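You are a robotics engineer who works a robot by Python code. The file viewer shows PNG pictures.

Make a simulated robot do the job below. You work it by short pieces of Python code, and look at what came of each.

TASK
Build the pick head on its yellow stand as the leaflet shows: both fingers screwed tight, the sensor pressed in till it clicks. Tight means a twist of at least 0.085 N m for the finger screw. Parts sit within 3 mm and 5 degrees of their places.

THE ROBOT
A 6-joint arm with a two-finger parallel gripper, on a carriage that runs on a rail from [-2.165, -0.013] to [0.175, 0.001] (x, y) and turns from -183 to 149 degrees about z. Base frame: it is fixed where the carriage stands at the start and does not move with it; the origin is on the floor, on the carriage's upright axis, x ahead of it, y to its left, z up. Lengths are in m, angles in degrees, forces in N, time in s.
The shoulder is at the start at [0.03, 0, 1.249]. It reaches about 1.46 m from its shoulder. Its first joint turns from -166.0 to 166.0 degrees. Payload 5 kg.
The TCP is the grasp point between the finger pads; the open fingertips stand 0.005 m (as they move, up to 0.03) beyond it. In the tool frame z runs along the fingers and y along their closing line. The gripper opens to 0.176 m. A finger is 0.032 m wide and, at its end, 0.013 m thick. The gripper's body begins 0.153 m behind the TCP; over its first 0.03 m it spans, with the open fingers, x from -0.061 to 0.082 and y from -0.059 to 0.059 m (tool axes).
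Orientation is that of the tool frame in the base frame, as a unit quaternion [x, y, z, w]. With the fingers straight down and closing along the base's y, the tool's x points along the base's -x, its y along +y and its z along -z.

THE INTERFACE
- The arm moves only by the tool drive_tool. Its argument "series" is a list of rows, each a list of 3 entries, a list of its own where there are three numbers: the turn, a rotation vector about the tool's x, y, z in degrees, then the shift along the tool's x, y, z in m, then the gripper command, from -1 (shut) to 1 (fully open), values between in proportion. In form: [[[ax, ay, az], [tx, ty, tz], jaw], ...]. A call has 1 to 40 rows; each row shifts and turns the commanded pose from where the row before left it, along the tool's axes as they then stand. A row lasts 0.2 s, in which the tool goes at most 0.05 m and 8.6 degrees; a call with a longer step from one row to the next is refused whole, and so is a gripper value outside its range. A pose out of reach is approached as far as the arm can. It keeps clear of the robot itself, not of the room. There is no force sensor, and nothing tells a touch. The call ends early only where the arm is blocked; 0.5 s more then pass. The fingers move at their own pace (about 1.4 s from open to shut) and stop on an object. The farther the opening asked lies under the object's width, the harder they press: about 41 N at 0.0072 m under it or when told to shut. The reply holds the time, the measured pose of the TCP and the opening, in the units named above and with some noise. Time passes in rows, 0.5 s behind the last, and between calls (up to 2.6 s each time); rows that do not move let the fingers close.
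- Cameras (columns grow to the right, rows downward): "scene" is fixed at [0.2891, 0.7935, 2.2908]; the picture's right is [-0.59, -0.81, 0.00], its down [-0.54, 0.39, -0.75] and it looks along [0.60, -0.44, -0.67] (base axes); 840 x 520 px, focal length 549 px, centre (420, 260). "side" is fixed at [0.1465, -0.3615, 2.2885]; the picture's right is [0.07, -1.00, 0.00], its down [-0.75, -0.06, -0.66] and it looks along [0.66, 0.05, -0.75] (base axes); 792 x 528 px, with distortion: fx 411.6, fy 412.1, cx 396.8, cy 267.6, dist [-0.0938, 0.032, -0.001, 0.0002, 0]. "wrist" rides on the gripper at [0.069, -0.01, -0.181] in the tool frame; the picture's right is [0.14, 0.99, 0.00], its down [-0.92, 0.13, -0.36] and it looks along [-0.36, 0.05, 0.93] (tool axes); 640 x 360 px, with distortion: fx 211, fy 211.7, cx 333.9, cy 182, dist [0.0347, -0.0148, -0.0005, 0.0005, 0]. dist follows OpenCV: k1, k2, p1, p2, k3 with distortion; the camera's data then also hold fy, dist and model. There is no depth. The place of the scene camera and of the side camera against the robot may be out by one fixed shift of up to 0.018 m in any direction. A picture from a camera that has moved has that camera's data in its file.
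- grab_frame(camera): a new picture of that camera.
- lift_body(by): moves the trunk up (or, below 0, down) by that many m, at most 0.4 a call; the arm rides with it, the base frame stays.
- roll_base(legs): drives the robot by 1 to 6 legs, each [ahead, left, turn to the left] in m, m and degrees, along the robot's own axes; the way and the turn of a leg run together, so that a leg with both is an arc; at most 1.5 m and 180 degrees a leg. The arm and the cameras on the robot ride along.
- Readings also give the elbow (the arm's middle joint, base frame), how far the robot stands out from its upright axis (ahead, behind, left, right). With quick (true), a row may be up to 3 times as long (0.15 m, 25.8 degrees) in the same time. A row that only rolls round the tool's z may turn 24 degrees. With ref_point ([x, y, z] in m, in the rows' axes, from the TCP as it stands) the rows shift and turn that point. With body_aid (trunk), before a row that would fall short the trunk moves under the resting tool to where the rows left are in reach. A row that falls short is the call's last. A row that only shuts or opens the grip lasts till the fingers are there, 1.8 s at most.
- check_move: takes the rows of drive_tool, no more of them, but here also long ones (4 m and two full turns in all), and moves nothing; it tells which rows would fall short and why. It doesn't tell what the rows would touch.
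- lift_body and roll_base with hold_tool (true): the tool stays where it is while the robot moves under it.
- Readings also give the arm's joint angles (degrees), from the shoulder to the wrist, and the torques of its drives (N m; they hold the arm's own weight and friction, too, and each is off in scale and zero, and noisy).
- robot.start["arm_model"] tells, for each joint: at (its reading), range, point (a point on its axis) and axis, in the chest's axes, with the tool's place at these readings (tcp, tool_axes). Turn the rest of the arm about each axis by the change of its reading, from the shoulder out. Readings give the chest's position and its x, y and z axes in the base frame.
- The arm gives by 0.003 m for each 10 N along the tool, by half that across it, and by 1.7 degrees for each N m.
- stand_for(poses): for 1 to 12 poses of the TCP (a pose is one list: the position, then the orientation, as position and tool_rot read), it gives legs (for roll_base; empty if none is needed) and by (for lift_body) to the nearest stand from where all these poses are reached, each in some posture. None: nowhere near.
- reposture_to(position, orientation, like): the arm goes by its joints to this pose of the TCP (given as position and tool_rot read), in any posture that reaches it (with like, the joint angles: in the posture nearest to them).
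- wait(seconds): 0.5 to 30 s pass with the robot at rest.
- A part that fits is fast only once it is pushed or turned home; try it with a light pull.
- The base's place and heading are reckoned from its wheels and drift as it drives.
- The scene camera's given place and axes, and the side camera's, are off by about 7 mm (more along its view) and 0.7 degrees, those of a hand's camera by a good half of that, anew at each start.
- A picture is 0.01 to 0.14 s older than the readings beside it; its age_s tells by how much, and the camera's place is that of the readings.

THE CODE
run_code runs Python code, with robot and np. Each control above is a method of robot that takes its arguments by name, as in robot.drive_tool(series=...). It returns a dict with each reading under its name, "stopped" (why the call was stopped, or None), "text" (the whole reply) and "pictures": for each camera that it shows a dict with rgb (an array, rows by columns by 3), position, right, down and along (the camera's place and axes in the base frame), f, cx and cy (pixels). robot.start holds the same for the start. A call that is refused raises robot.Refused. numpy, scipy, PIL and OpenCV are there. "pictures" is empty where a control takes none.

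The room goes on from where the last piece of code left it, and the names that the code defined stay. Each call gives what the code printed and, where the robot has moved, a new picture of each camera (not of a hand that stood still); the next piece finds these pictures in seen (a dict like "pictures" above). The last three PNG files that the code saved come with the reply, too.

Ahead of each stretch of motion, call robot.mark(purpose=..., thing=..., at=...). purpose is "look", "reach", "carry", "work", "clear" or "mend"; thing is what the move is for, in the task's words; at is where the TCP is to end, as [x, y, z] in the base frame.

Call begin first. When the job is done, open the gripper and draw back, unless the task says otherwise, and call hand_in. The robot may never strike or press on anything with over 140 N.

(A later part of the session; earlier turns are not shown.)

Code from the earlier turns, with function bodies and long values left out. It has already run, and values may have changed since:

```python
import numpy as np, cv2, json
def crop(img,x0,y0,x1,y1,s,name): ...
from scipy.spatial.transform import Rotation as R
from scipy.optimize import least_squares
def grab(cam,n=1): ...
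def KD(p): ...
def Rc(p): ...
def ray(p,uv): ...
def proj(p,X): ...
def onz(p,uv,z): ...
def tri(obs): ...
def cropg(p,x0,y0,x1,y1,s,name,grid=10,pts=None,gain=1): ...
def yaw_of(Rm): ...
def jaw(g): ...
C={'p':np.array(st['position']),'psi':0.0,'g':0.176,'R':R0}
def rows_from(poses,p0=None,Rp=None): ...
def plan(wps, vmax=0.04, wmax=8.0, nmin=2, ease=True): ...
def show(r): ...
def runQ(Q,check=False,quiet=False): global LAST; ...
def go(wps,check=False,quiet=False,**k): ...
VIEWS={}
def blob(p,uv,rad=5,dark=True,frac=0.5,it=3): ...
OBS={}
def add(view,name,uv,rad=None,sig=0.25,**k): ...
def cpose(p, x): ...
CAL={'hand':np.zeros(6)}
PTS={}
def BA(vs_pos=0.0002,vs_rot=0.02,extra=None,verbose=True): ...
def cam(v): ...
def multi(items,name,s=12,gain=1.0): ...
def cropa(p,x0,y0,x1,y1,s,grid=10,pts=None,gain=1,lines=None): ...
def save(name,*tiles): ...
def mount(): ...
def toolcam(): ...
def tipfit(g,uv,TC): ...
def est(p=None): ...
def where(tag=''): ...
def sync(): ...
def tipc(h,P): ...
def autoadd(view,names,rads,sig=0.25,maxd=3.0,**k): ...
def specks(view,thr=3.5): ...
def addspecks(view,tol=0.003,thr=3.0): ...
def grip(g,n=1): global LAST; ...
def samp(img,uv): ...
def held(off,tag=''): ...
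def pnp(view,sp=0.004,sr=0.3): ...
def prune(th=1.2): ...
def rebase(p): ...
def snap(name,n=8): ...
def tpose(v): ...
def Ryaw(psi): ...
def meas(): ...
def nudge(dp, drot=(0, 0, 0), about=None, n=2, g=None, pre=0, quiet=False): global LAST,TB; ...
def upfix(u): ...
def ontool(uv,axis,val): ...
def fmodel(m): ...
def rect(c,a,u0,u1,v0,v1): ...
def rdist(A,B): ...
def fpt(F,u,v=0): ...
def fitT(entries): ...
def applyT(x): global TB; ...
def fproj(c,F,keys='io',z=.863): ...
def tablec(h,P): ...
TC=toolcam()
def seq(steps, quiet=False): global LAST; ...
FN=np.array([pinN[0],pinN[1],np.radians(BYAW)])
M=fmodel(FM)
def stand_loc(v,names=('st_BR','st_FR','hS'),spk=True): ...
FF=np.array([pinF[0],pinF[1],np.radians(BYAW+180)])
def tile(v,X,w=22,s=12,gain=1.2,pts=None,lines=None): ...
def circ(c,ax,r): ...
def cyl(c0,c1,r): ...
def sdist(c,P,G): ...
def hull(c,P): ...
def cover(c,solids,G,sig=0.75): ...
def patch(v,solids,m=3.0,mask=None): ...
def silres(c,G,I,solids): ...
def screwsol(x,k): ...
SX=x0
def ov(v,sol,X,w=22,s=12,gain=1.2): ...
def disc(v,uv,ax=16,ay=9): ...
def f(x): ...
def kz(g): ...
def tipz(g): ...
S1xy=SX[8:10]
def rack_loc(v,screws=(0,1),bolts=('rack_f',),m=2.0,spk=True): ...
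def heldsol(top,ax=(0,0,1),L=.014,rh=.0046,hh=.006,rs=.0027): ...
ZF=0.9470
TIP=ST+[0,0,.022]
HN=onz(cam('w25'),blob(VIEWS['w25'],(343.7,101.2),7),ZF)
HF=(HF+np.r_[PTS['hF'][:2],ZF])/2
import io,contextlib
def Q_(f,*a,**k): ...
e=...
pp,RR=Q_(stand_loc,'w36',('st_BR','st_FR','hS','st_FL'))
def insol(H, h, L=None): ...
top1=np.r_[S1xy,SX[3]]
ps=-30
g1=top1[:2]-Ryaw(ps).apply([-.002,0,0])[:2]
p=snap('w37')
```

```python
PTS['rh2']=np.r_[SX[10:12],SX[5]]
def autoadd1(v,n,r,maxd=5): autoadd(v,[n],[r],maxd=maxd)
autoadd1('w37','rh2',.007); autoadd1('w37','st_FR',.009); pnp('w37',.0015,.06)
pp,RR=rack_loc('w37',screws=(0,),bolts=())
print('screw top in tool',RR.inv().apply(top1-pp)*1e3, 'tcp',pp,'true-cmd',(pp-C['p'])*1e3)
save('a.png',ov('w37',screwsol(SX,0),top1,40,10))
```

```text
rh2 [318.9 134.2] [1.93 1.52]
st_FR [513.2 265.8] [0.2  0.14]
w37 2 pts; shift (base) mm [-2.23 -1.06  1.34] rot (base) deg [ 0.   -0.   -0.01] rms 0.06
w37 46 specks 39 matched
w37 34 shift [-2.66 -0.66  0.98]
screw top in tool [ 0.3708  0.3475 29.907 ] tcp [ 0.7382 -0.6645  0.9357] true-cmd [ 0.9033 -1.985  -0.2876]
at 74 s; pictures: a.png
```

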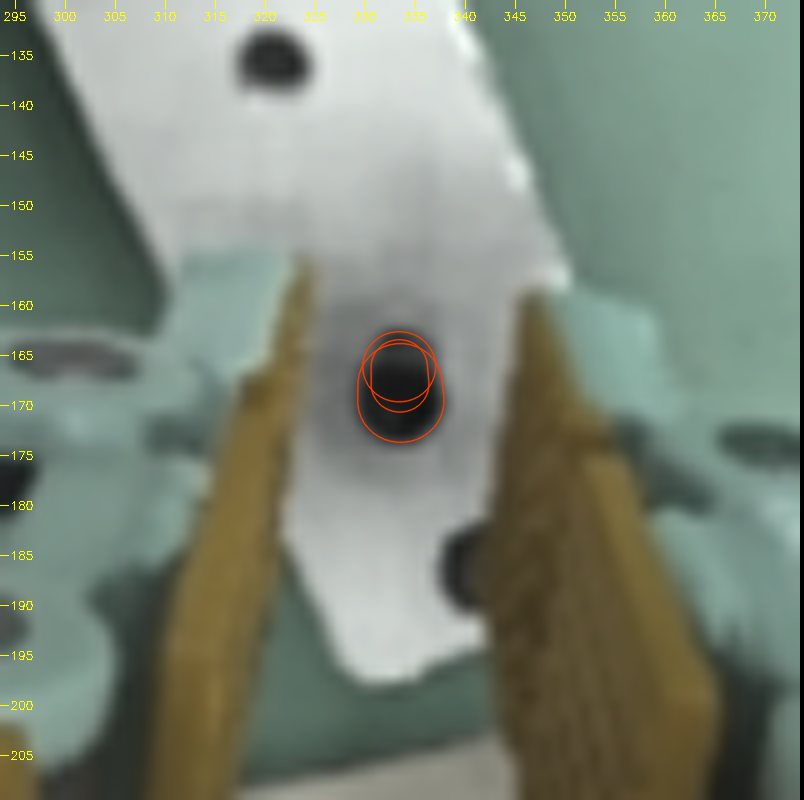

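```python
r=nudge(np.r_[g1,.9196]-pp,n=4,pre=2)
p=snap('w38'); autoadd1('w38','rh2',.007); autoadd1('w38','st_FR',.009); pnp('w38',.0015,.06)
pp,RR=rack_loc('w38',screws=(0,),bolts=())
ST=RR.inv().apply(top1-pp); SAX=RR.inv().apply([0,0,-1]); print('screw top in tool',ST*1e3,SAX, 'tcp',pp)
if abs(ST[1])<.0009 and abs(ST[2]-.0135)<.0015:
    r=grip(0.0); p=snap('w39')
save('a.png',ov('w38',screwsol(SX,0),top1,24,12,1.6),ov(list(VIEWS)[-1],[],top1,24,12,1.6))
```

```text
t 75.2 pos [ 0.7365 -0.6625  0.9199] dev mm [ 1.1 -1.4  0. ] yaw -29.80 (cmd -30.00) tilt [ 0.08 -0.14] gap 0.0201 stop None
   q [51.0, 52.5, 0.0, 92.0, -0.1, 35.4, -20.9] tau [0.66, -67.61, 1.15, -10.1, -0.47, 0.93, -0.18]
w38 camera data - reading mm [-1.1  2.2 -0.7]
rh2 [318.5 141.2] [1.01 1.07]
st_FR [521.1 276.4] [0.23 0.18]
w38 2 pts; shift (base) mm [-1.32 -0.45  0.48] rot (base) deg [ 0.   -0.   -0.02] rms 0.06
w38 48 specks 48 matched
w38 36 shift [-1.74 -0.05 -0.19]
screw top in tool [-3.2842  0.2046 14.0117] [0.0004 0.0008 1.    ] tcp [ 0.735  -0.6626  0.9198]
t 76.0 pos [ 0.7368 -0.6626  0.9197] dev mm [ 1.4 -1.5 -0.2] yaw -29.80 (cmd -30.00) tilt [ 0.08 -0.14] gap 0.0095 stop None
   q [51.0, 52.5, 0.0, 92.0, -0.1, 35.4, -20.9] tau [0.68, -67.85, 1.16, -9.99, -0.53, 0.94, -0.13]
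w39 camera data - reading mm [-1.2  2.2 -0.6]
at 76 s; pictures: scene, wrist, side, a.png
```

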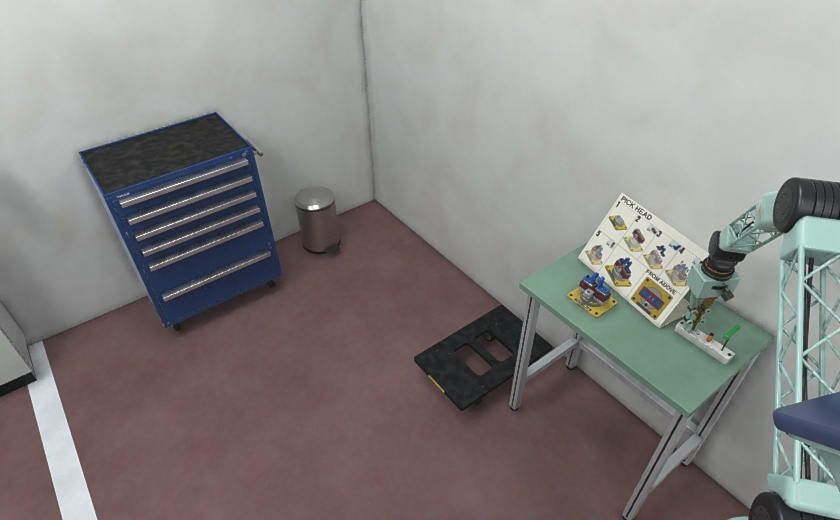

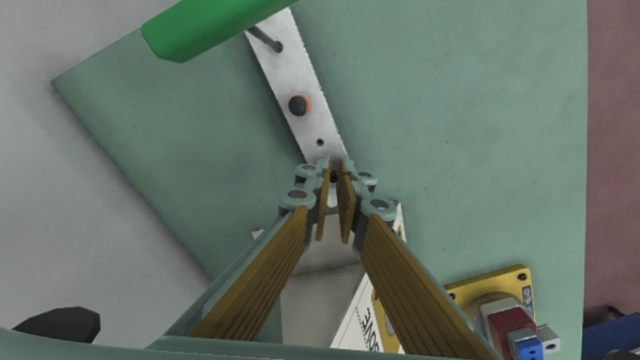

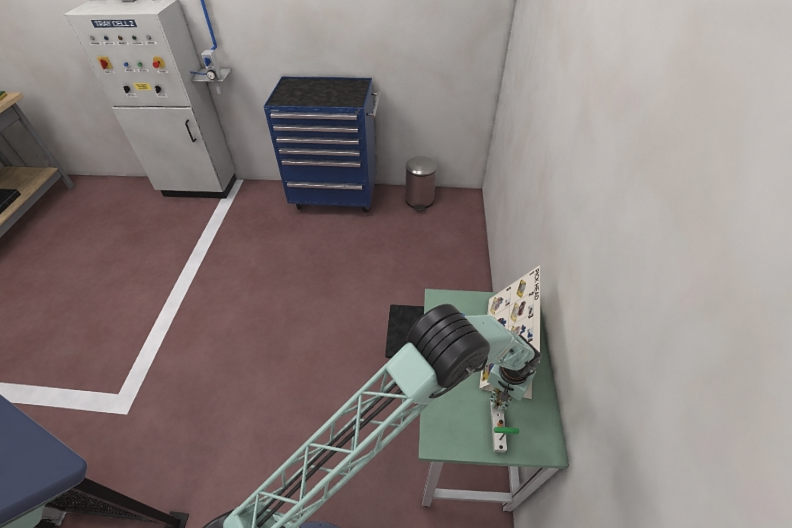

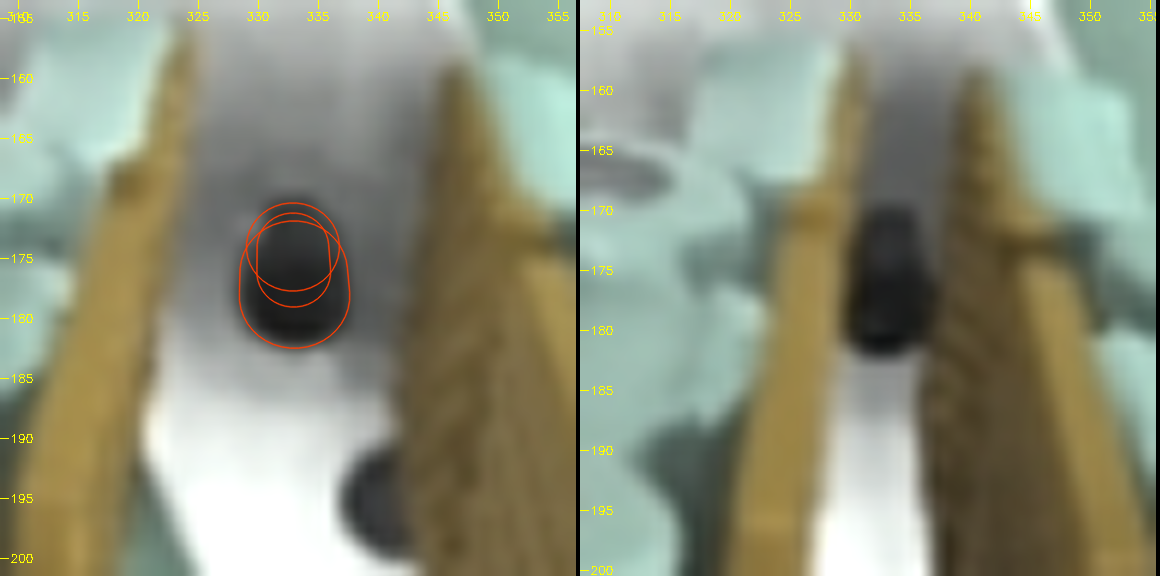

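```python
ST[1]=0; TIP=ST+[0,0,.022]
tg=np.r_[(HN[:2]+PTS['hN'][:2])/2,ZF]; HN=tg.copy(); tg=HN-Ryaw(0).apply(TIP); print(tg)
robot.mark(purpose='carry',thing='second finger screw',at=[float(tg[0]),float(tg[1]),float(tg[2]-.0105)])
r=seq([([0,0,z],0,0.0) for z in(.003,.006,.01,.014)]+[([0,.004,.014],0,0.),([0,.012,.012],0,0.)])
p=snap('w40',16)
save('a.png',cropa(p,315,153,355,203,16,grid=5,gain=1.3),cropa(p,315,153,355,203,16,grid=5,gain=1.3,lines=[hull(TC,P) for P in heldsol(ST)]))
```

```text
[ 0.9949 -0.5327  0.983 ]
t 77.7 pos [ 0.7364 -0.6453  0.9791] dev mm [ 1.  -0.2  0.2] yaw -29.91 (cmd -30.00) tilt [-0.28 -0.16] gap 0.0095 stop None
   q [50.1, 47.9, 0.0, 93.6, -0.5, 38.4, -19.8] tau [1.89, -66.27, 0.9, -9.74, -0.52, 0.79, -0.05]
w40 camera data - reading mm [0.5 1.4 0.4]
at 78 s; pictures: scene, wrist, side, a.png
```

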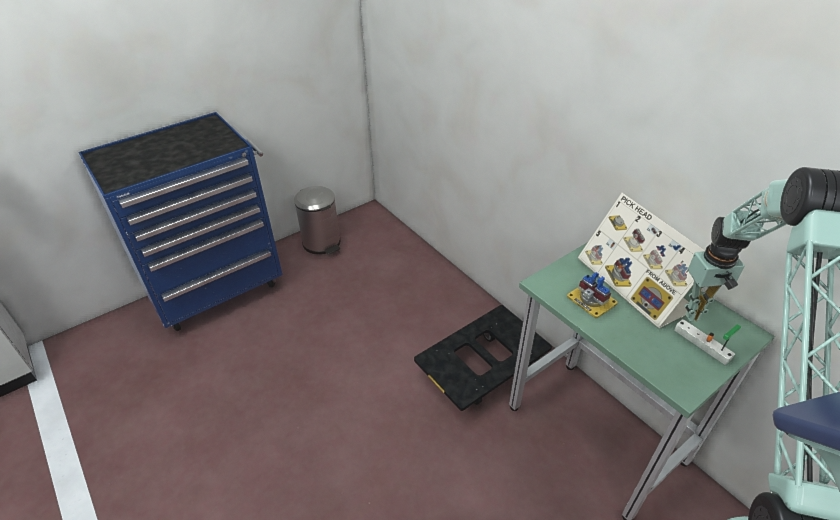

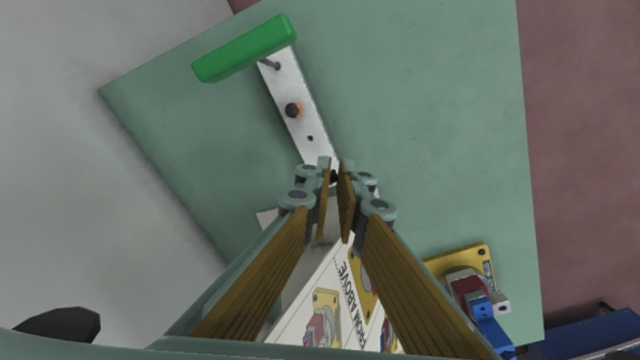

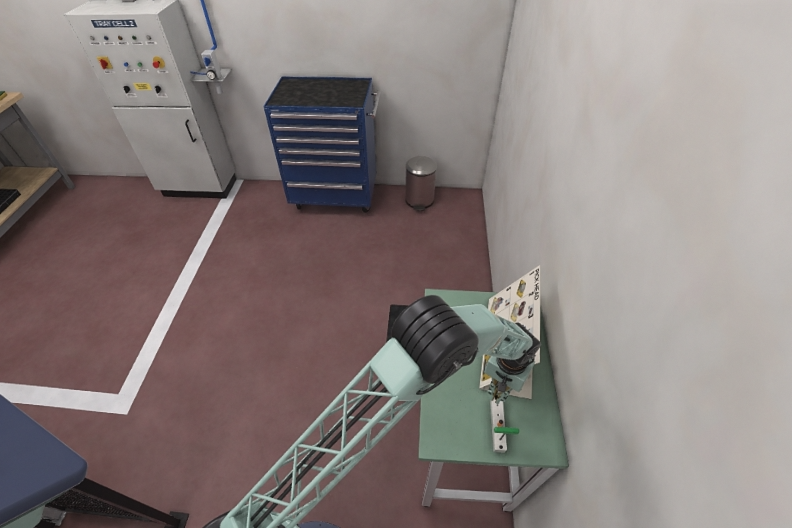

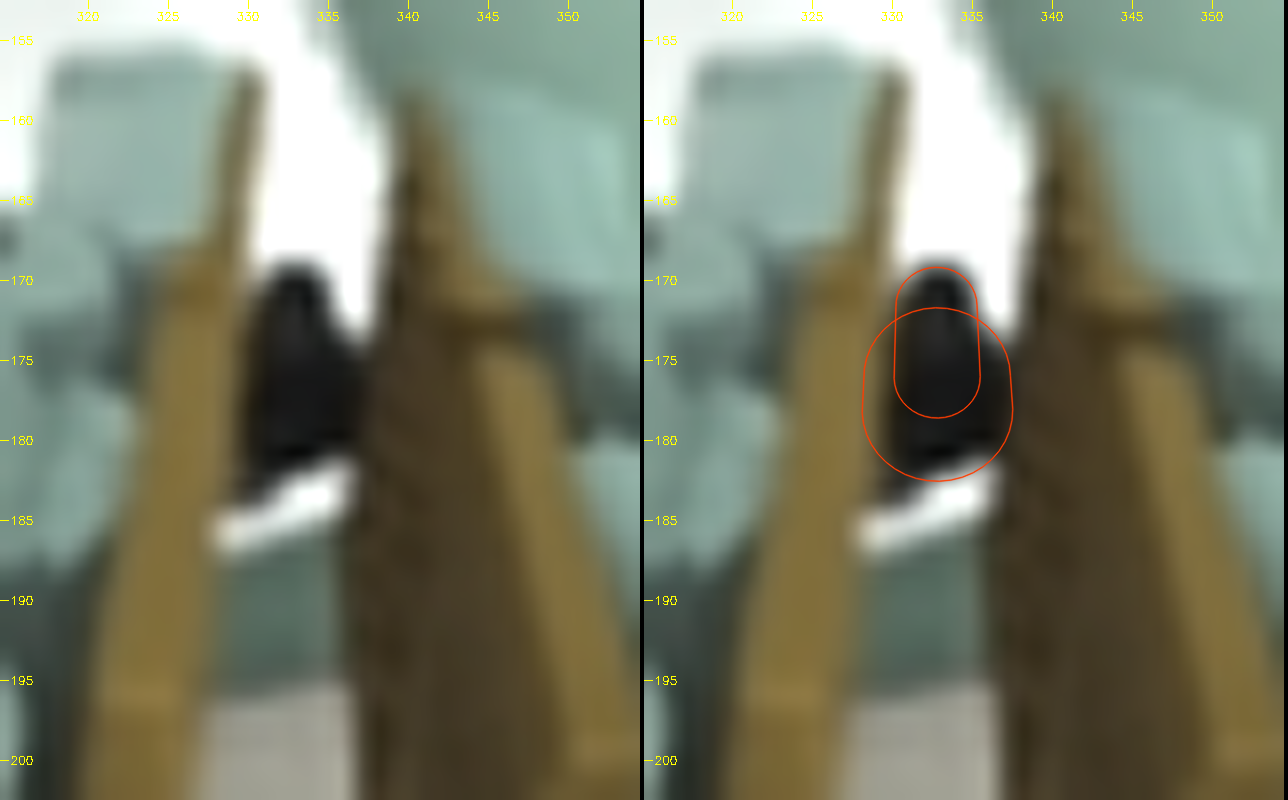

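```python
TIP[0]+=.0004; tg=HN-Ryaw(0).apply(TIP)
r=go([((0.76,-0.58,1.005),-22,0),((0.83,-0.545,1.012),-10,0),((0.975,-0.532,1.012),0,0),((tg[0]-.0005,tg[1]+.0014,1.002),0,0),((tg[0]-.0005,tg[1]+.0014,tg[2]+.006),0,0)],vmax=0.035)
p=snap('w41',12); pp,RR=stand_loc('w41',('st_BR','st_FR'))
e=pp+RR.apply(TIP)-HN; print('tip - hole mm',e*1e3)
c=cam('w41')
save('a.png',cropa(p,290,115,390,235,8,gain=1.5,pts=np.vstack([fproj(c,F,list(M),z=ZF-.0079) for F in(FN,FF)])),cropa(p,318,155,350,195,14,grid=5,gain=2,pts=proj(c,HN)))
```

```text
t 80.6 pos [ 0.9963 -0.5325  0.9879] dev mm [ 1.5 -1.2 -1.1] yaw -0.11 (cmd 0.00) tilt [-0.23 -0.11] gap 0.0095 stop None
   q [33.7, 55.7, 0.0, 72.8, -0.3, 51.6, -33.5] tau [0.2, -72.6, 1.78, -13.19, -0.49, 1.06, -0.03]
w41 camera data - reading mm [-0.9  0.9 -1.3]
st_BR [299.9 135.3] [-0.52  0.91]
st_FR [368.6 144.3] [-0.51  0.62]
w41 2 pts; shift (base) mm [-0.95  0.49 -0.18] rot (base) deg [ 0.01  0.02 -0.01] rms 0.1
st_BR [299.5 136.1] [-0.05  0.14]
st_FR [368.1 145.1] [-0.01 -0.1 ]
w41 2 pts; shift (base) mm [-0.94  0.5  -0.18] rot (base) deg [ 0.01  0.02 -0.01] rms 0.09
w41 18 specks 18 matched
w41 18 pts; shift (base) mm [-1.    0.5  -0.35] rot (base) deg [ 0.    0.01 -0.  ] rms 0.1
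tip - hole mm [-0.165   0.5824  4.5044]
at 81 s; pictures: scene, wrist, side, a.png
```

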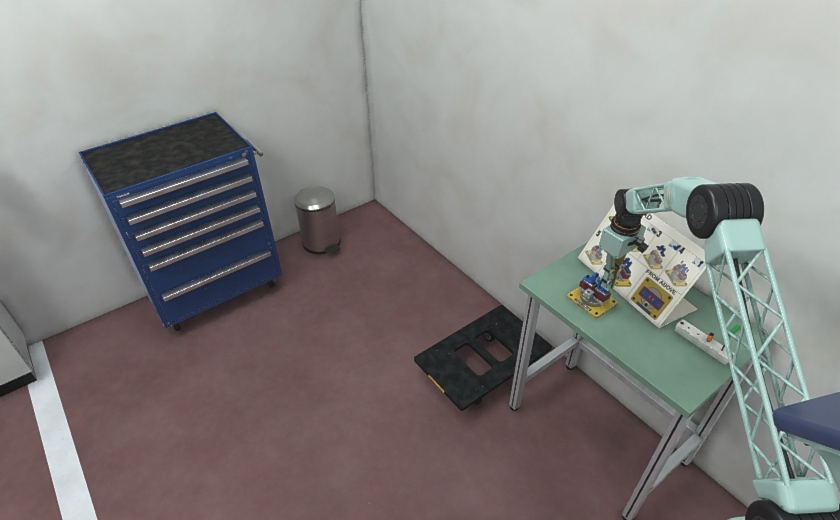

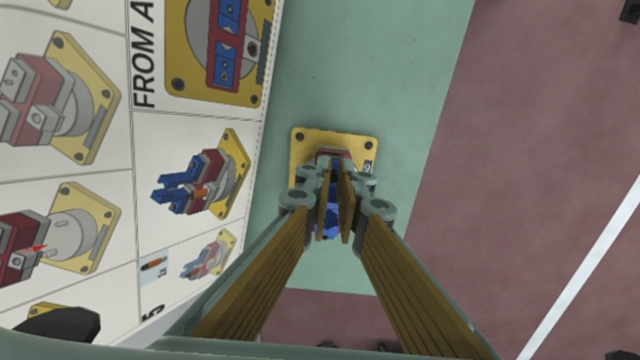

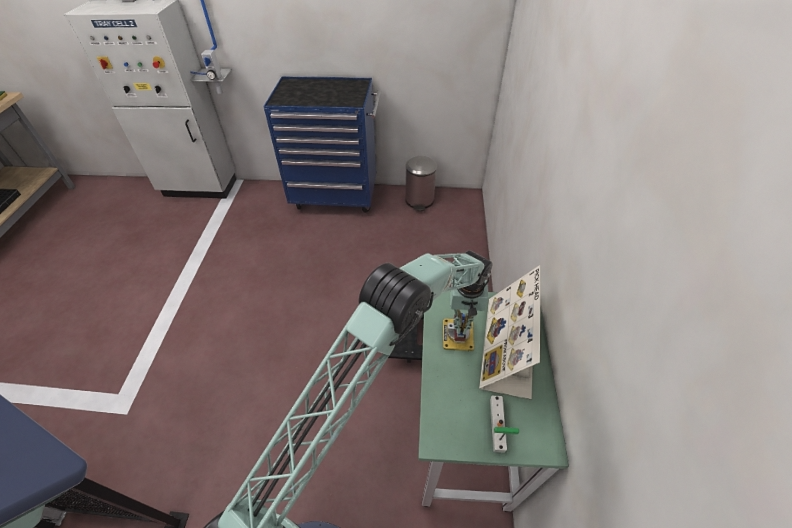

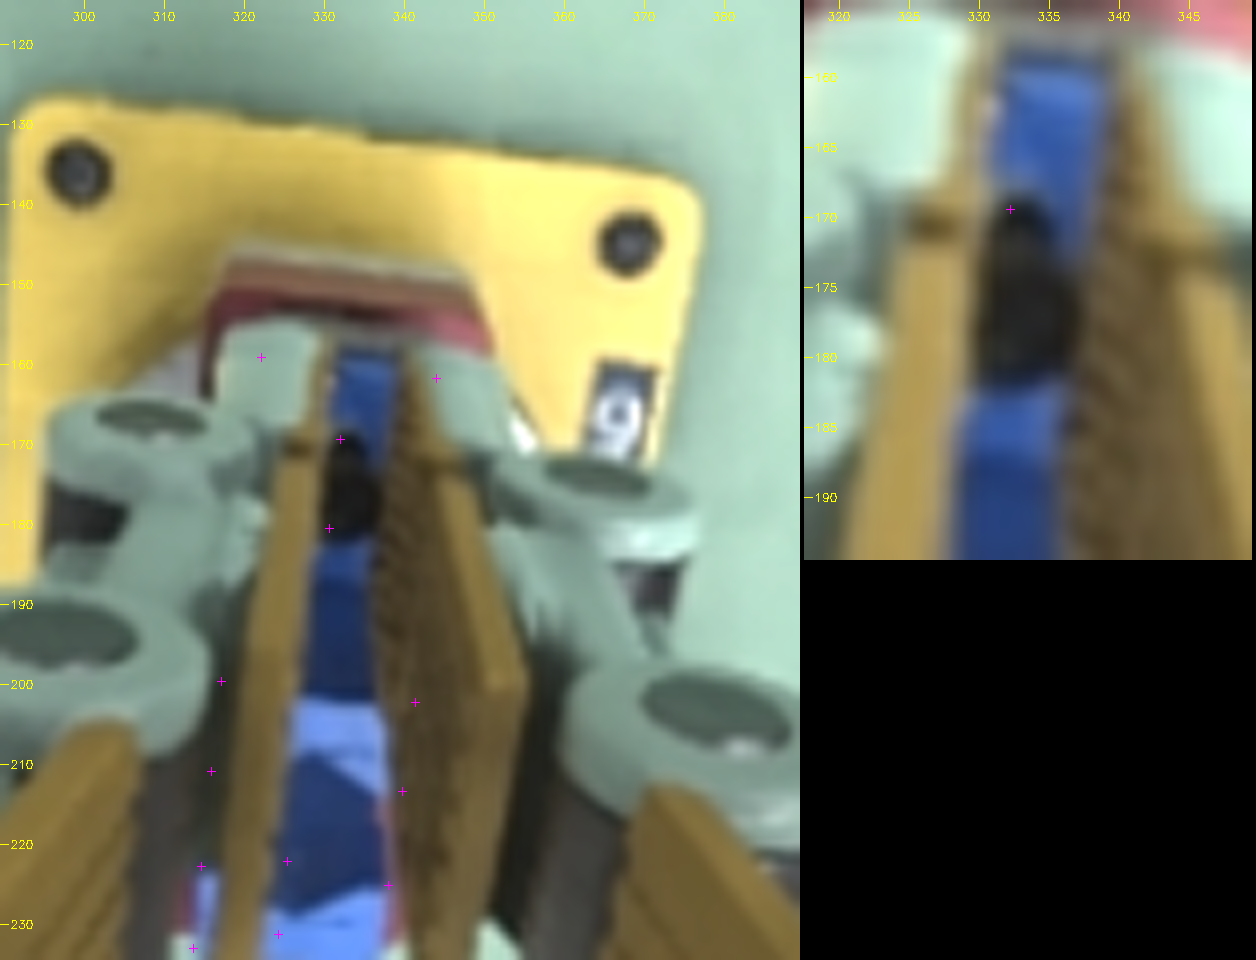

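```python
r=nudge([0.0001,-0.0005,-0.0075],n=4,pre=1)
p=snap('w42',12); pp,RR=Q_(stand_loc,'w42',('st_BR','st_FR'))
e=pp+RR.apply(TIP)-HN; print('tip - hole mm',e*1e3,'true-cmd',(pp-C['p'])*1e3)
if e[2]<-.002:
    r=nudge([0,0,-0.0115-e[2]],n=4)
    p=snap('w43',12); pp,RR=Q_(stand_loc,'w43',('st_BR','st_FR'))
    e=pp+RR.apply(TIP)-HN; print('tip - hole mm',e*1e3,'true-cmd',(pp-C['p'])*1e3)
save('a.png',cropa(VIEWS['w42'],318,155,350,195,16,grid=5,gain=2),cropa(p,318,155,350,195,16,grid=5,gain=2))
```

```text
t 81.9 pos [ 0.9956 -0.5308  0.9796] dev mm [ 0.7  1.  -1.9] yaw -0.11 (cmd 0.00) tilt [-0.23 -0.11] gap 0.0095 stop None
   q [33.7, 56.2, 0.0, 72.8, -0.3, 51.2, -33.4] tau [0.24, -73.61, 1.05, -13.09, -0.43, 1.04, -0.05]
w42 camera data - reading mm [0.2 0.6 0.8]
tip - hole mm [-0.2481  0.5447 -3.1472] true-cmd [ 0.3265 -0.2634 -1.6338]
t 83.0 pos [ 0.9958 -0.5323  0.9727] dev mm [ 0.9 -0.5 -0.5] yaw -0.11 (cmd 0.00) tilt [-0.23 -0.11] gap 0.0095 stop None
   q [33.8, 56.5, 0.0, 72.9, -0.2, 50.7, -33.5] tau [0.66, -73.11, 1.32, -12.33, -0.44, 1.16, 0.01]
w43 camera data - reading mm [-1.   0.4  1.5]
tip - hole mm [-0.3486 -0.3921 -9.9877] true-cmd [ 0.2196 -1.2195 -0.1219]
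at 83 s; pictures: scene, wrist, side, a.png
```

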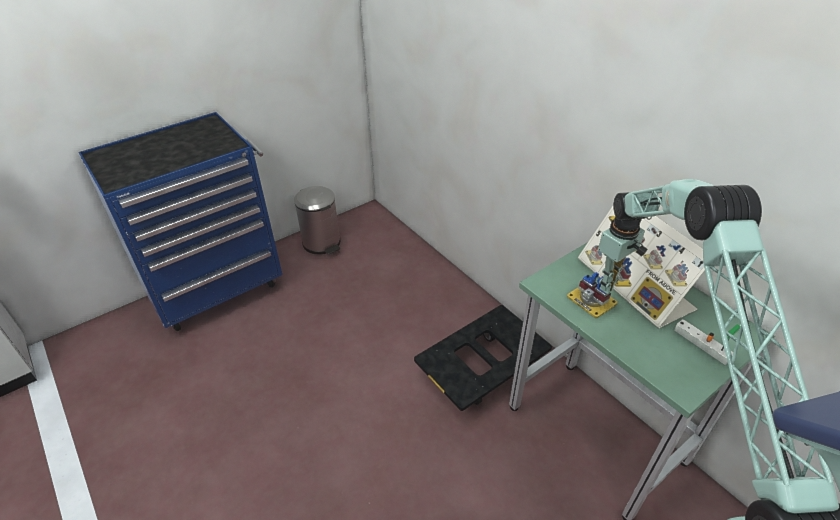

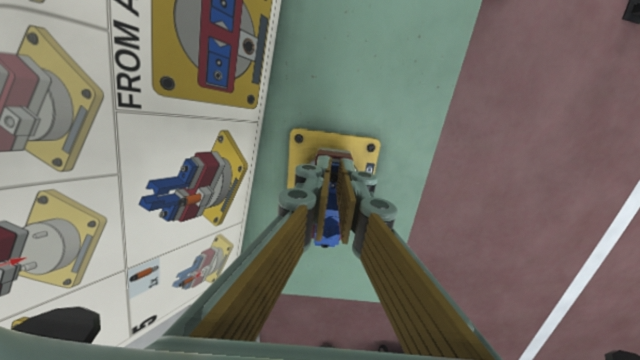

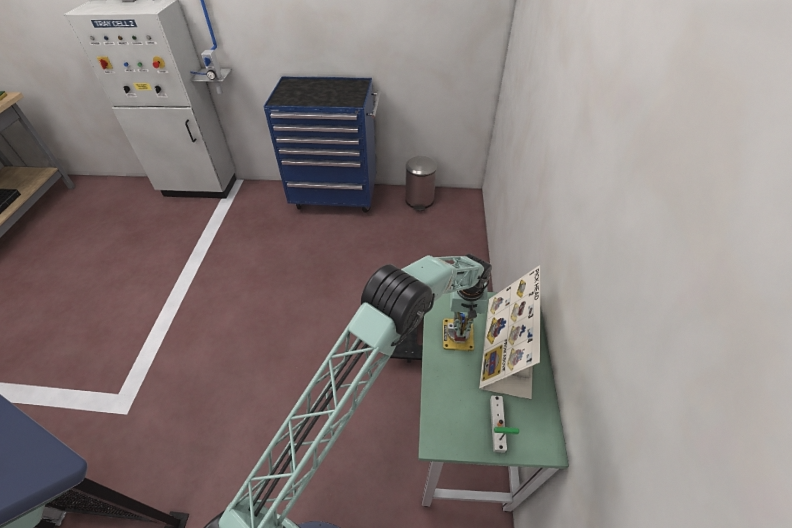

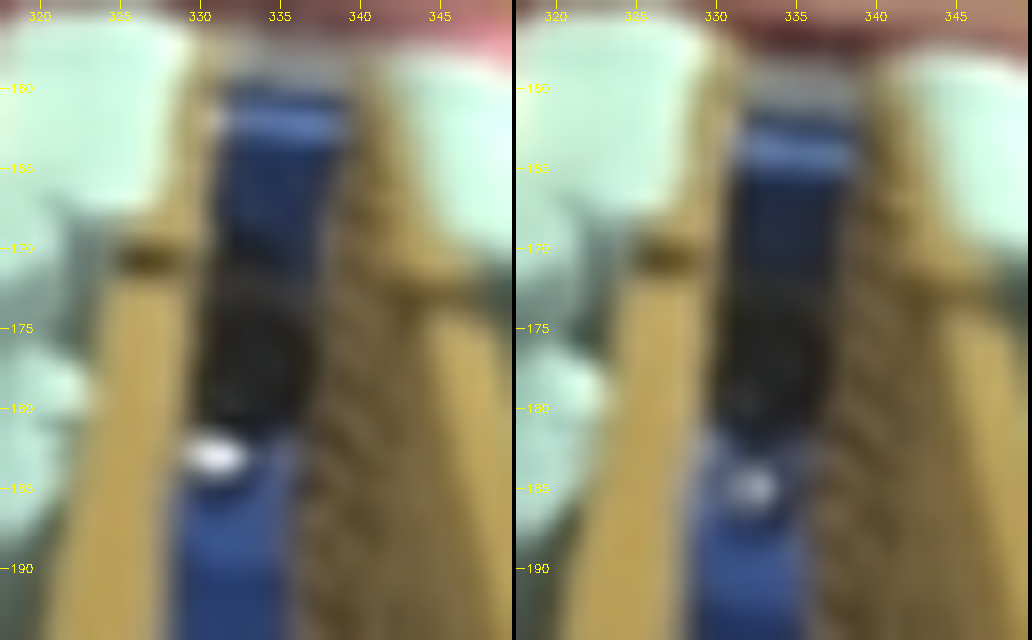

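```python
def greenness(I): 
    return (I[:,1]-I[:,0])/(I[:,1]+10)
def sph(n=60):
    i=np.arange(n)+.5; ph=np.arccos(1-2*i/n); th=np.pi*(1+5**.5)*i
    return np.vstack([np.c_[np.cos(th)*np.sin(ph),np.sin(th)*np.sin(ph),np.cos(ph)],np.eye(3),-np.eye(3)])
SPH=sph(120)
def handle(x):
    c=x[:3]; Rk=R.from_rotvec(x[3:6]); h=x[6:9]; rr=x[9]
    P=np.array([[i,j,k] for i in(-1,1) for j in(-1,1) for k in(-1,1)])*(h-rr)
    pts=np.vstack([P[i]+rr*SPH[(SPH*np.sign(P[i])>=-1e-9).all(1)] for i in range(8)])
    return c+Rk.apply(pts)
def hedge(v,x,sig=.8):
    c=cam(v); H=hull(c,handle(x)); out=[]; g=VIEWS[v]['f32']; gi=(g[...,1]-g[...,0])/(g[...,1]+10)
    L=np.r_[0,np.cumsum(np.linalg.norm(np.diff(H,axis=0),axis=1))]; cen=H.mean(0)
    for t in np.arange(0,L[-1],2.5):
        P=lambda t:np.array([np.interp(t%L[-1],L,H[:,0]),np.interp(t%L[-1],L,H[:,1])])
        a=P(t); d=P(t+1)-P(t-1); n=np.array([d[1],-d[0]]); n/=np.linalg.norm(n); n*=np.sign(n@(a-cen))
        s_=np.arange(-7,7.01,.25); uv=a+s_[:,None]*n
        if uv.min()<1 or uv[:,0].max()>638 or uv[:,1].max()>358: continue
        I=samp(g,uv[None])[0]; q=greenness(I)
        if q[:4].mean()<.42 or q[-4:].mean()>.33: continue
        # edge of the mix between the inner and outer colours
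        k=np.argmax(q<.38); lo=max(k-9,0); hi=min(k+9,len(q)-1); A=I[lo]; B=I[hi]; m=(I-A)@(B-A)/((B-A)@(B-A))
        j=lo+np.argmax(m[lo:hi+1]>.5)
        if j==0: continue
        out.append(a+n*(s_[j-1]+.25*(.5-m[j-1])/(m[j]-m[j-1])))
    return np.array(out)
x=np.array([.619,-.668,.972,0,0,0,.007,.042,.010,.003])
hv=['w1','w12','w14','w27','w28','w29','w37','w38','w40']
CAL['w40']=np.zeros(6); autoadd1('w40','rh2',.007); autoadd1('w40','st_FR',.009); pnp('w40',.0015,.06); addspecks('w40',.0015,2.0); pnp('w40',.0015,.06)
for it in range(3):
    E={v:hedge(v,x) for v in hv}
    s=least_squares(lambda x:np.concatenate([sdist(cam(v),handle(x),E[v]) for v in hv if len(E[v])]),x,x_scale=[1e-3]*3+[.02]*3+[1e-3]*4,loss='soft_l1',f_scale=.5); x=s.x
    print({v:len(E[v]) for v in hv},np.round(x[:3],4),np.round(np.degrees(x[3:6]),2),np.round(x[6:]*1e3,2),np.sqrt((s.fun**2).mean()))
KH=x
save('a.png',cropa(VIEWS['w14'],0,45,250,235,3,lines=[hull(cam('w14'),handle(x))]),cropa(VIEWS['w38'],130,0,330,130,3,lines=[hull(cam('w38'),handle(x))]))
```

```text
rh2 [308.9 137.8] [ 0.96 -0.09]
st_FR [480.5 251.5] [0.6  0.08]
w40 2 pts; shift (base) mm [-0.37 -1.    0.08] rot (base) deg [-0.01  0.01  0.01] rms 0.06
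w40 40 specks 39 matched
w40 31 pts; shift (base) mm [-0.32 -0.6  -0.01] rot (base) deg [ 0.    0.02 -0.03] rms 0.25
{'w1': 90, 'w12': 145, 'w14': 52, 'w27': 131, 'w28': 139, 'w29': 144, 'w37': 53, 'w38': 51, 'w40': 88} [ 0.618  -0.6679  0.9772] [ 2.56 -0.76  0.48] [ 6.85 38.98  9.19  1.96] 0.7543126375561475
{'w1': 88, 'w12': 141, 'w14': 213, 'w27': 126, 'w28': 158, 'w29': 159, 'w37': 81, 'w38': 75, 'w40': 108} [ 0.618  -0.6681  0.9775] [2.3  0.8  0.57] [ 7.28 39.29  9.76  3.82] 0.8923213769025776
{'w1': 87, 'w12': 142, 'w14': 210, 'w27': 124, 'w28': 158, 'w29': 158, 'w37': 80, 'w38': 75, 'w40': 106} [ 0.618  -0.668   0.9775] [2.32 0.53 0.58] [ 7.21 39.22  9.68  3.53] 0.8927617148641606
at 83 s; pictures: a.png
```

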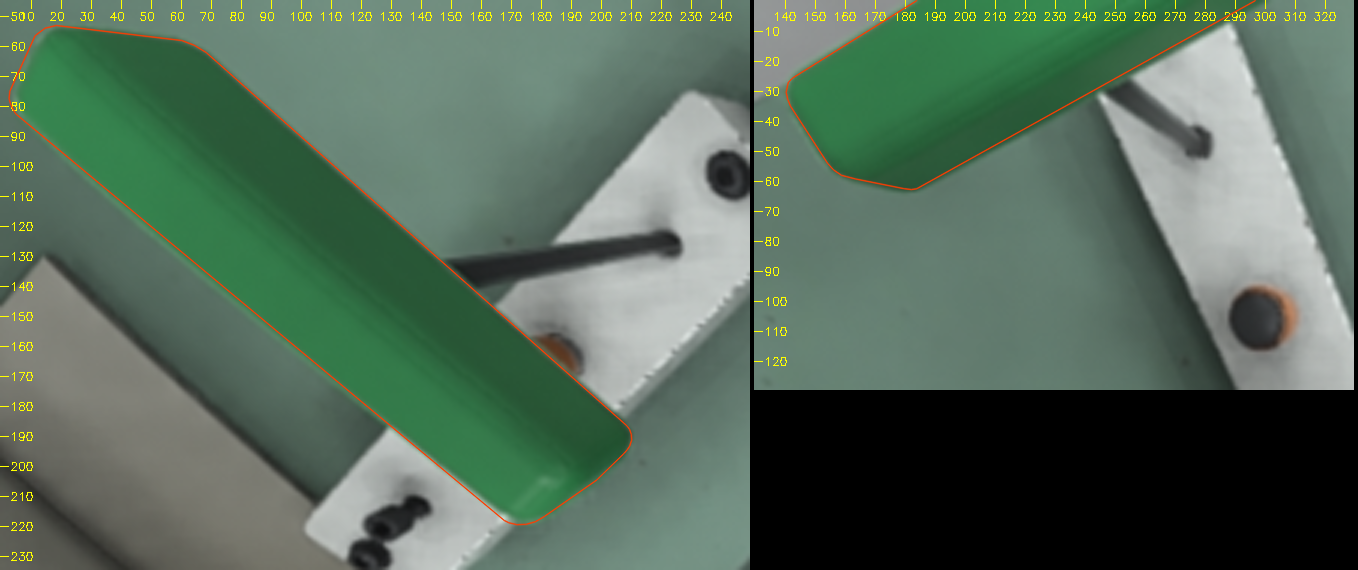

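```python
robot.mark(purpose='clear',thing='second finger screw',at=[0.985,-0.532,1.01])
r=seq([([0,0,0],0,.02),([0,0,.004],0,.02),([0,0,.012],0,.02),([-.004,0,.014],0,.026),([-.014,0,.012],0,.036)])
p=snap('w44',12); pp,RR=Q_(stand_loc,'w44',('st_BR','st_FR'))
save('a.png',ov('w44',[],HN,20,14,1.6),ov('w44',insol(HN,.0116),HN,20,14,1.6))
KHOLE=np.array([0.618,-0.6641,0.8932])
robot.mark(purpose='reach',thing='hex key',at=[0.618,-0.664,0.978])
r=go([((0.93,-0.535,1.03),0,.05),((0.72,-0.60,1.05),0,.1),((0.625,-0.66,1.045),.5,.1),((0.618,-0.664,1.018),.5,.1)])
p=snap('w45')
cropg(p,0,0,640,360,2,'b.png',grid=20)
```

```text
t 84.7 pos [ 0.9776 -0.5313  1.014 ] dev mm [ 0.7  0.5 -1.2] yaw -0.23 (cmd 0.00) tilt [ 0.23 -0.34] gap 0.0359 stop None
   q [34.3, 52.9, 0.0, 75.6, -0.2, 51.2, -34.1] tau [-0.15, -71.9, 1.08, -13.83, -0.5, 0.88, -0.03]
w44 camera data - reading mm [0.1 1.1 1.2]
t 87.7 pos [ 0.62  -0.664  1.019] dev mm [2. 0. 1.] yaw 0.69 (cmd 0.50) tilt [ 0.23 -0.11] gap 0.0997 stop None
   q [57.8, 42.2, 0.0, 101.1, 0.2, 36.6, -58.7] tau [0.43, -60.98, 2.01, -10.19, -0.52, 0.86, -0.17]
w45 camera data - reading mm [-0.4 -1.9 -1.9]
at 88 s; pictures: scene, wrist, side, a.png, b.png
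```

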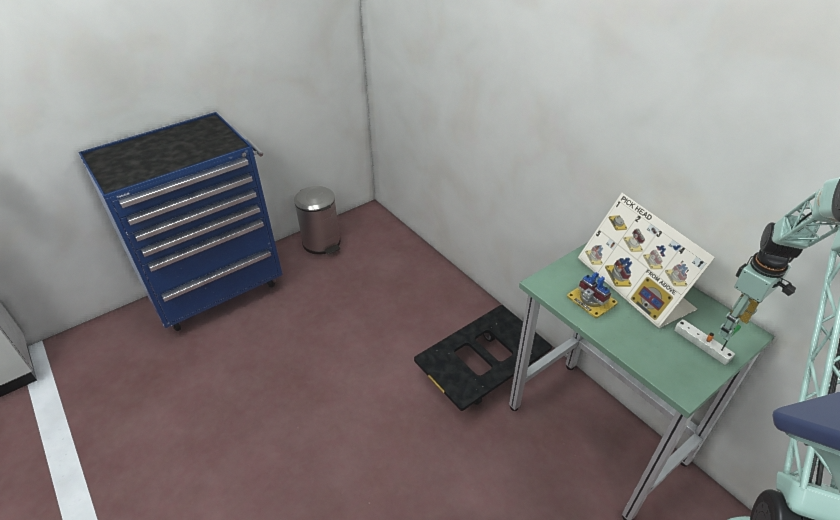

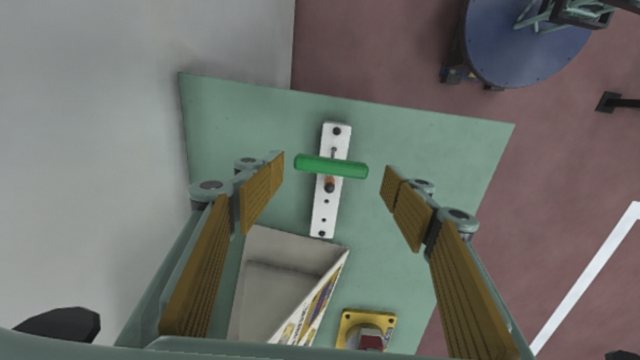

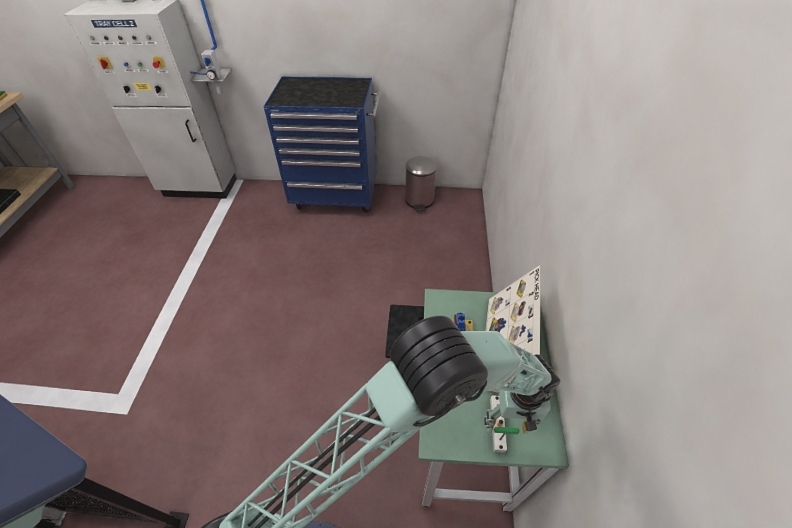

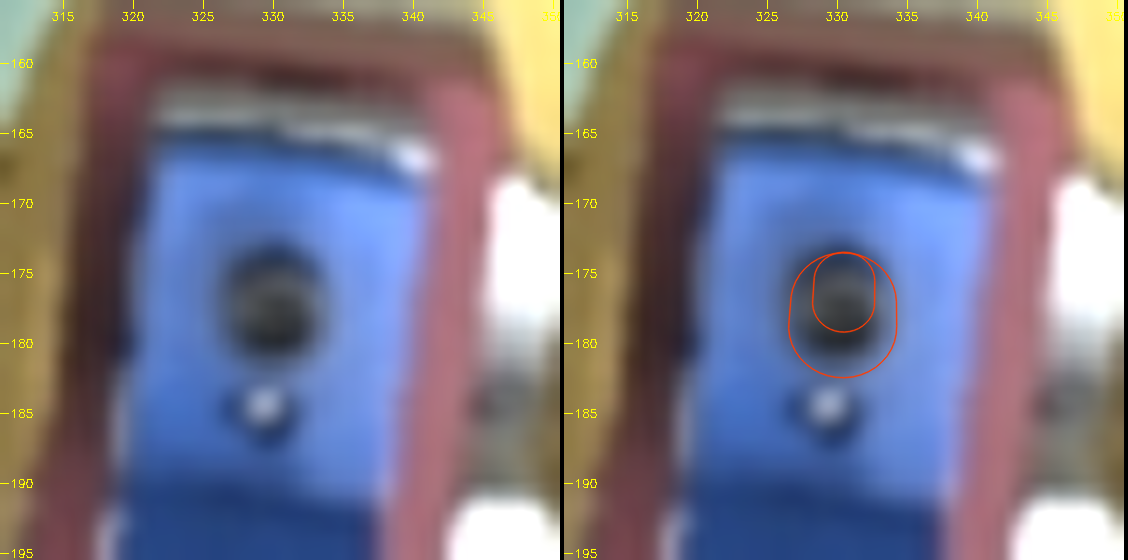

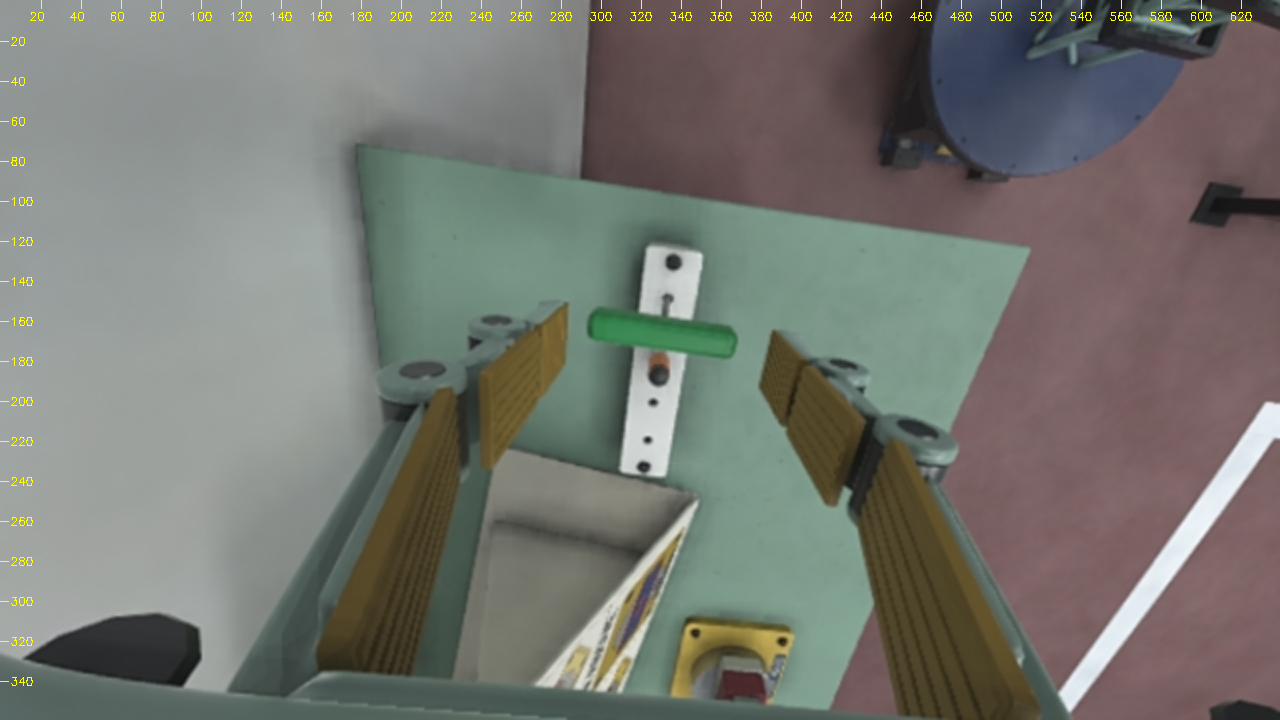

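```python
PTS['rh1']=np.r_[SX[6:8],SX[5]]
def rloc(v,names=('rack_n','rack_f','rh1','rh2')):
    rad={'rack_n':.0095,'rack_f':.0085,'rh1':.007,'rh2':.007}
    for k in range(2):
        autoadd(v,list(names),[rad.get(n,.009) for n in names],maxd=4.5); pnp(v,.0015,.06)
    addspecks(v,.0015,2.0); pnp(v,.0015,.06); return tpose(v)
pp,RR=rloc('w45'); print(pp,(pp-C['p'])*1e3)
r=nudge(np.array([.618,-.6641,.9785])-pp,n=5,pre=2)
p=snap('w46'); pp,RR=rloc('w46'); print(pp,(pp-C['p'])*1e3,np.degrees(RR.apply([0,0,1])[:2]))
save('a.png',cropa(p,270,120,400,220,9,lines=[hull(cam('w46'),handle(KH))],pts=proj(cam('w46'),KHOLE)))
```

```text
rack_n [335.4 129.7] [0.74 0.97]
rack_f [321. 232.] [0.41 1.12]
rh1 [322.6 218.7] [0.83 0.85]
rh2 [325.2 199.8] [0.9 0.9]
w45 4 pts; shift (base) mm [-0.94 -1.23 -0.92] rot (base) deg [-0.01  0.01 -0.01] rms 0.15
rack_n [336.3 130.7] [-0.08  0.03]
rack_f [321.6 232.9] [-0.28  0.72]
rh1 [323.2 219.6] [ 0.14 -0.09]
rh2 [325.9 200.8] [ 0.19 -0.02]
w45 4 pts; shift (base) mm [-0.89 -1.21 -1.34] rot (base) deg [-0.01  0.02 -0.01] rms 0.26
w45 11 specks 11 matched
w45 11 pts; shift (base) mm [-1.1  -1.25 -0.87] rot (base) deg [-0.    0.01 -0.  ] rms 0.24
[ 0.6189 -0.6653  1.0181] [ 0.8859 -1.2659  0.1192]
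t 89.0 pos [ 0.6195 -0.6611  0.979 ] dev mm [2.4 1.7 0.6] yaw 0.57 (cmd 0.50) tilt [0. 0.] gap 0.0997 stop None
   q [57.7, 44.7, 0.0, 102.1, 0.0, 33.2, -58.3] tau [1.55, -60.57, 2.22, -9.59, -0.51, 0.86, -0.05]
w46 camera data - reading mm [-0.7 -0.4  0.6]
rack_n [333.5 134.4] [0.96 1.33]
rack_f [317.9 247.8] [0.29 2.65]
rh1 [319.6 233.3] [1.06 1.07]
rh2 [322.4 212.6] [1.31 1.09]
w46 4 pts; shift (base) mm [-1.02 -1.42 -1.4 ] rot (base) deg [-0.01  0.02 -0.  ] rms 0.54
rack_n [334.6 135.7] [-0.1   0.05]
rack_f [318.7 249.2] [-0.49  1.46]
rh1 [320.5 234.6] [ 0.19 -0.27]
rh2 [323.3 213.9] [ 0.43 -0.21]
w46 4 pts; shift (base) mm [-1.02 -1.43 -1.45] rot (base) deg [-0.01  0.02 -0.01] rms 0.58
w46 14 specks 13 matched
w46 10 pts; shift (base) mm [-1.38 -1.53 -0.61] rot (base) deg [-0.    0.02 -0.  ] rms 0.45
[ 0.6181 -0.6626  0.9784] [ 0.9478  0.1888 -0.0136] [-0.0196 -0.0614]
at 89 s; pictures: scene, wrist, side, a.png
```

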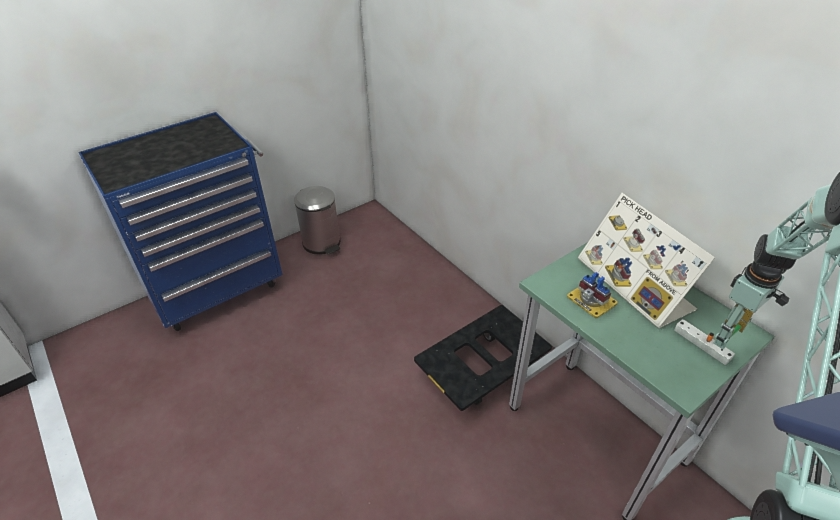

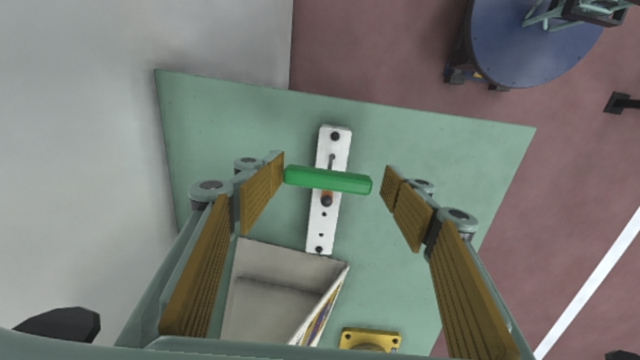

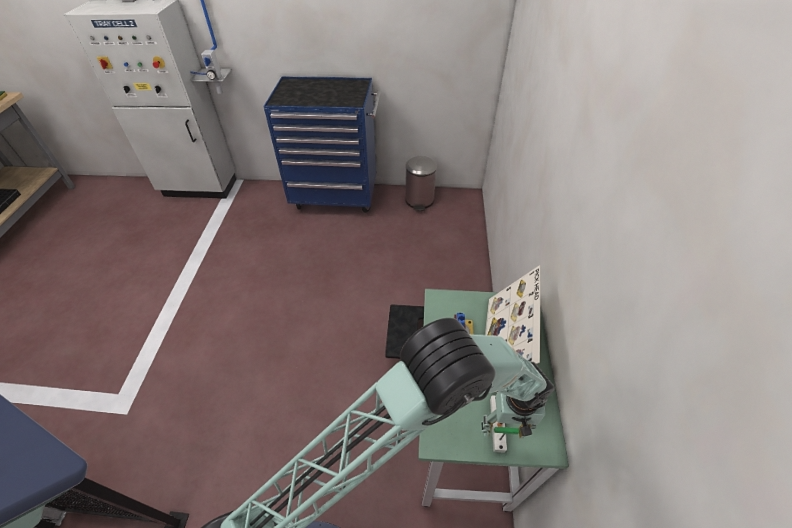

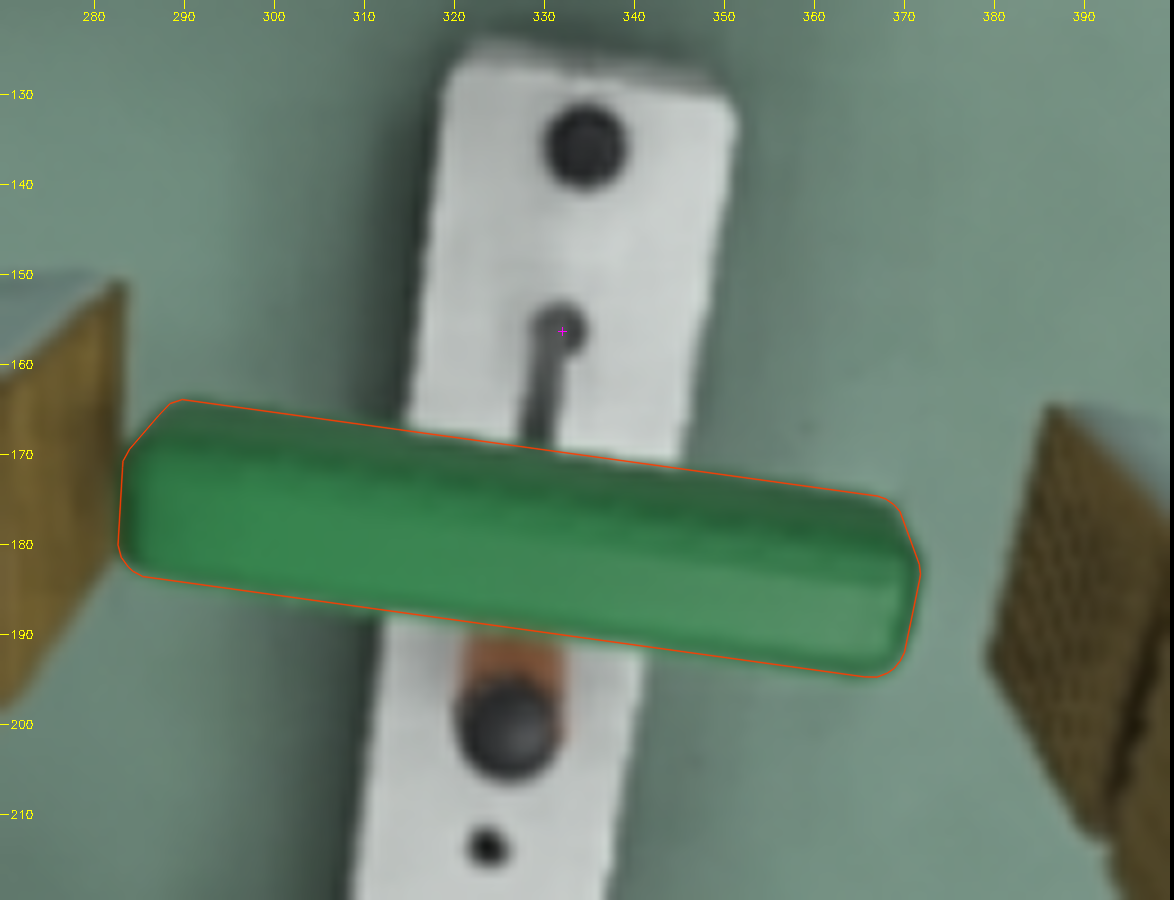

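```python
for v in('w45','w46'): OBS.pop((v,'rack_f'),None)
r=seq([([0,-.0012,0],0,.094),([0,0,0],0,.086),([0,0,0],0,.081),([0,0,0],0,.066)])
p=snap('w47'); pp,RR=Q_(rloc,'w47',('rack_n','rh1','rh2')); print(pp,(pp-C['p'])*1e3,np.degrees(RR.apply([0,0,1])[:2]))
x=KH.copy(); x[:3]=[pp[0],pp[1],KH[2]]; x[3:6]=[0,0,KH[5]]
save('a.png',cropa(p,270,120,400,220,9,lines=[hull(cam('w47'),handle(x)),hull(cam('w47'),cyl(x[:3],np.r_[x[:2],.893],.0022))],pts=proj(cam('w47'),KHOLE)))
```

```text
t 90.3 pos [ 0.6186 -0.6639  0.9788] dev mm [1.5 0.1 0.4] yaw 0.57 (cmd 0.50) tilt [0.11 0.  ] gap 0.0793 stop None
   q [57.7, 44.8, 0.0, 101.8, 0.0, 33.3, -58.4] tau [0.55, -61.18, 2.13, -8.48, -0.37, 1.0, 0.03]
w47 camera data - reading mm [ 0.3 -0.5 -1.6]
[ 0.618  -0.6647  0.9788] [ 0.9319 -0.6566  0.4186] [-0.0273 -0.104 ]
at 90 s; pictures: scene, wrist, side, a.png
```

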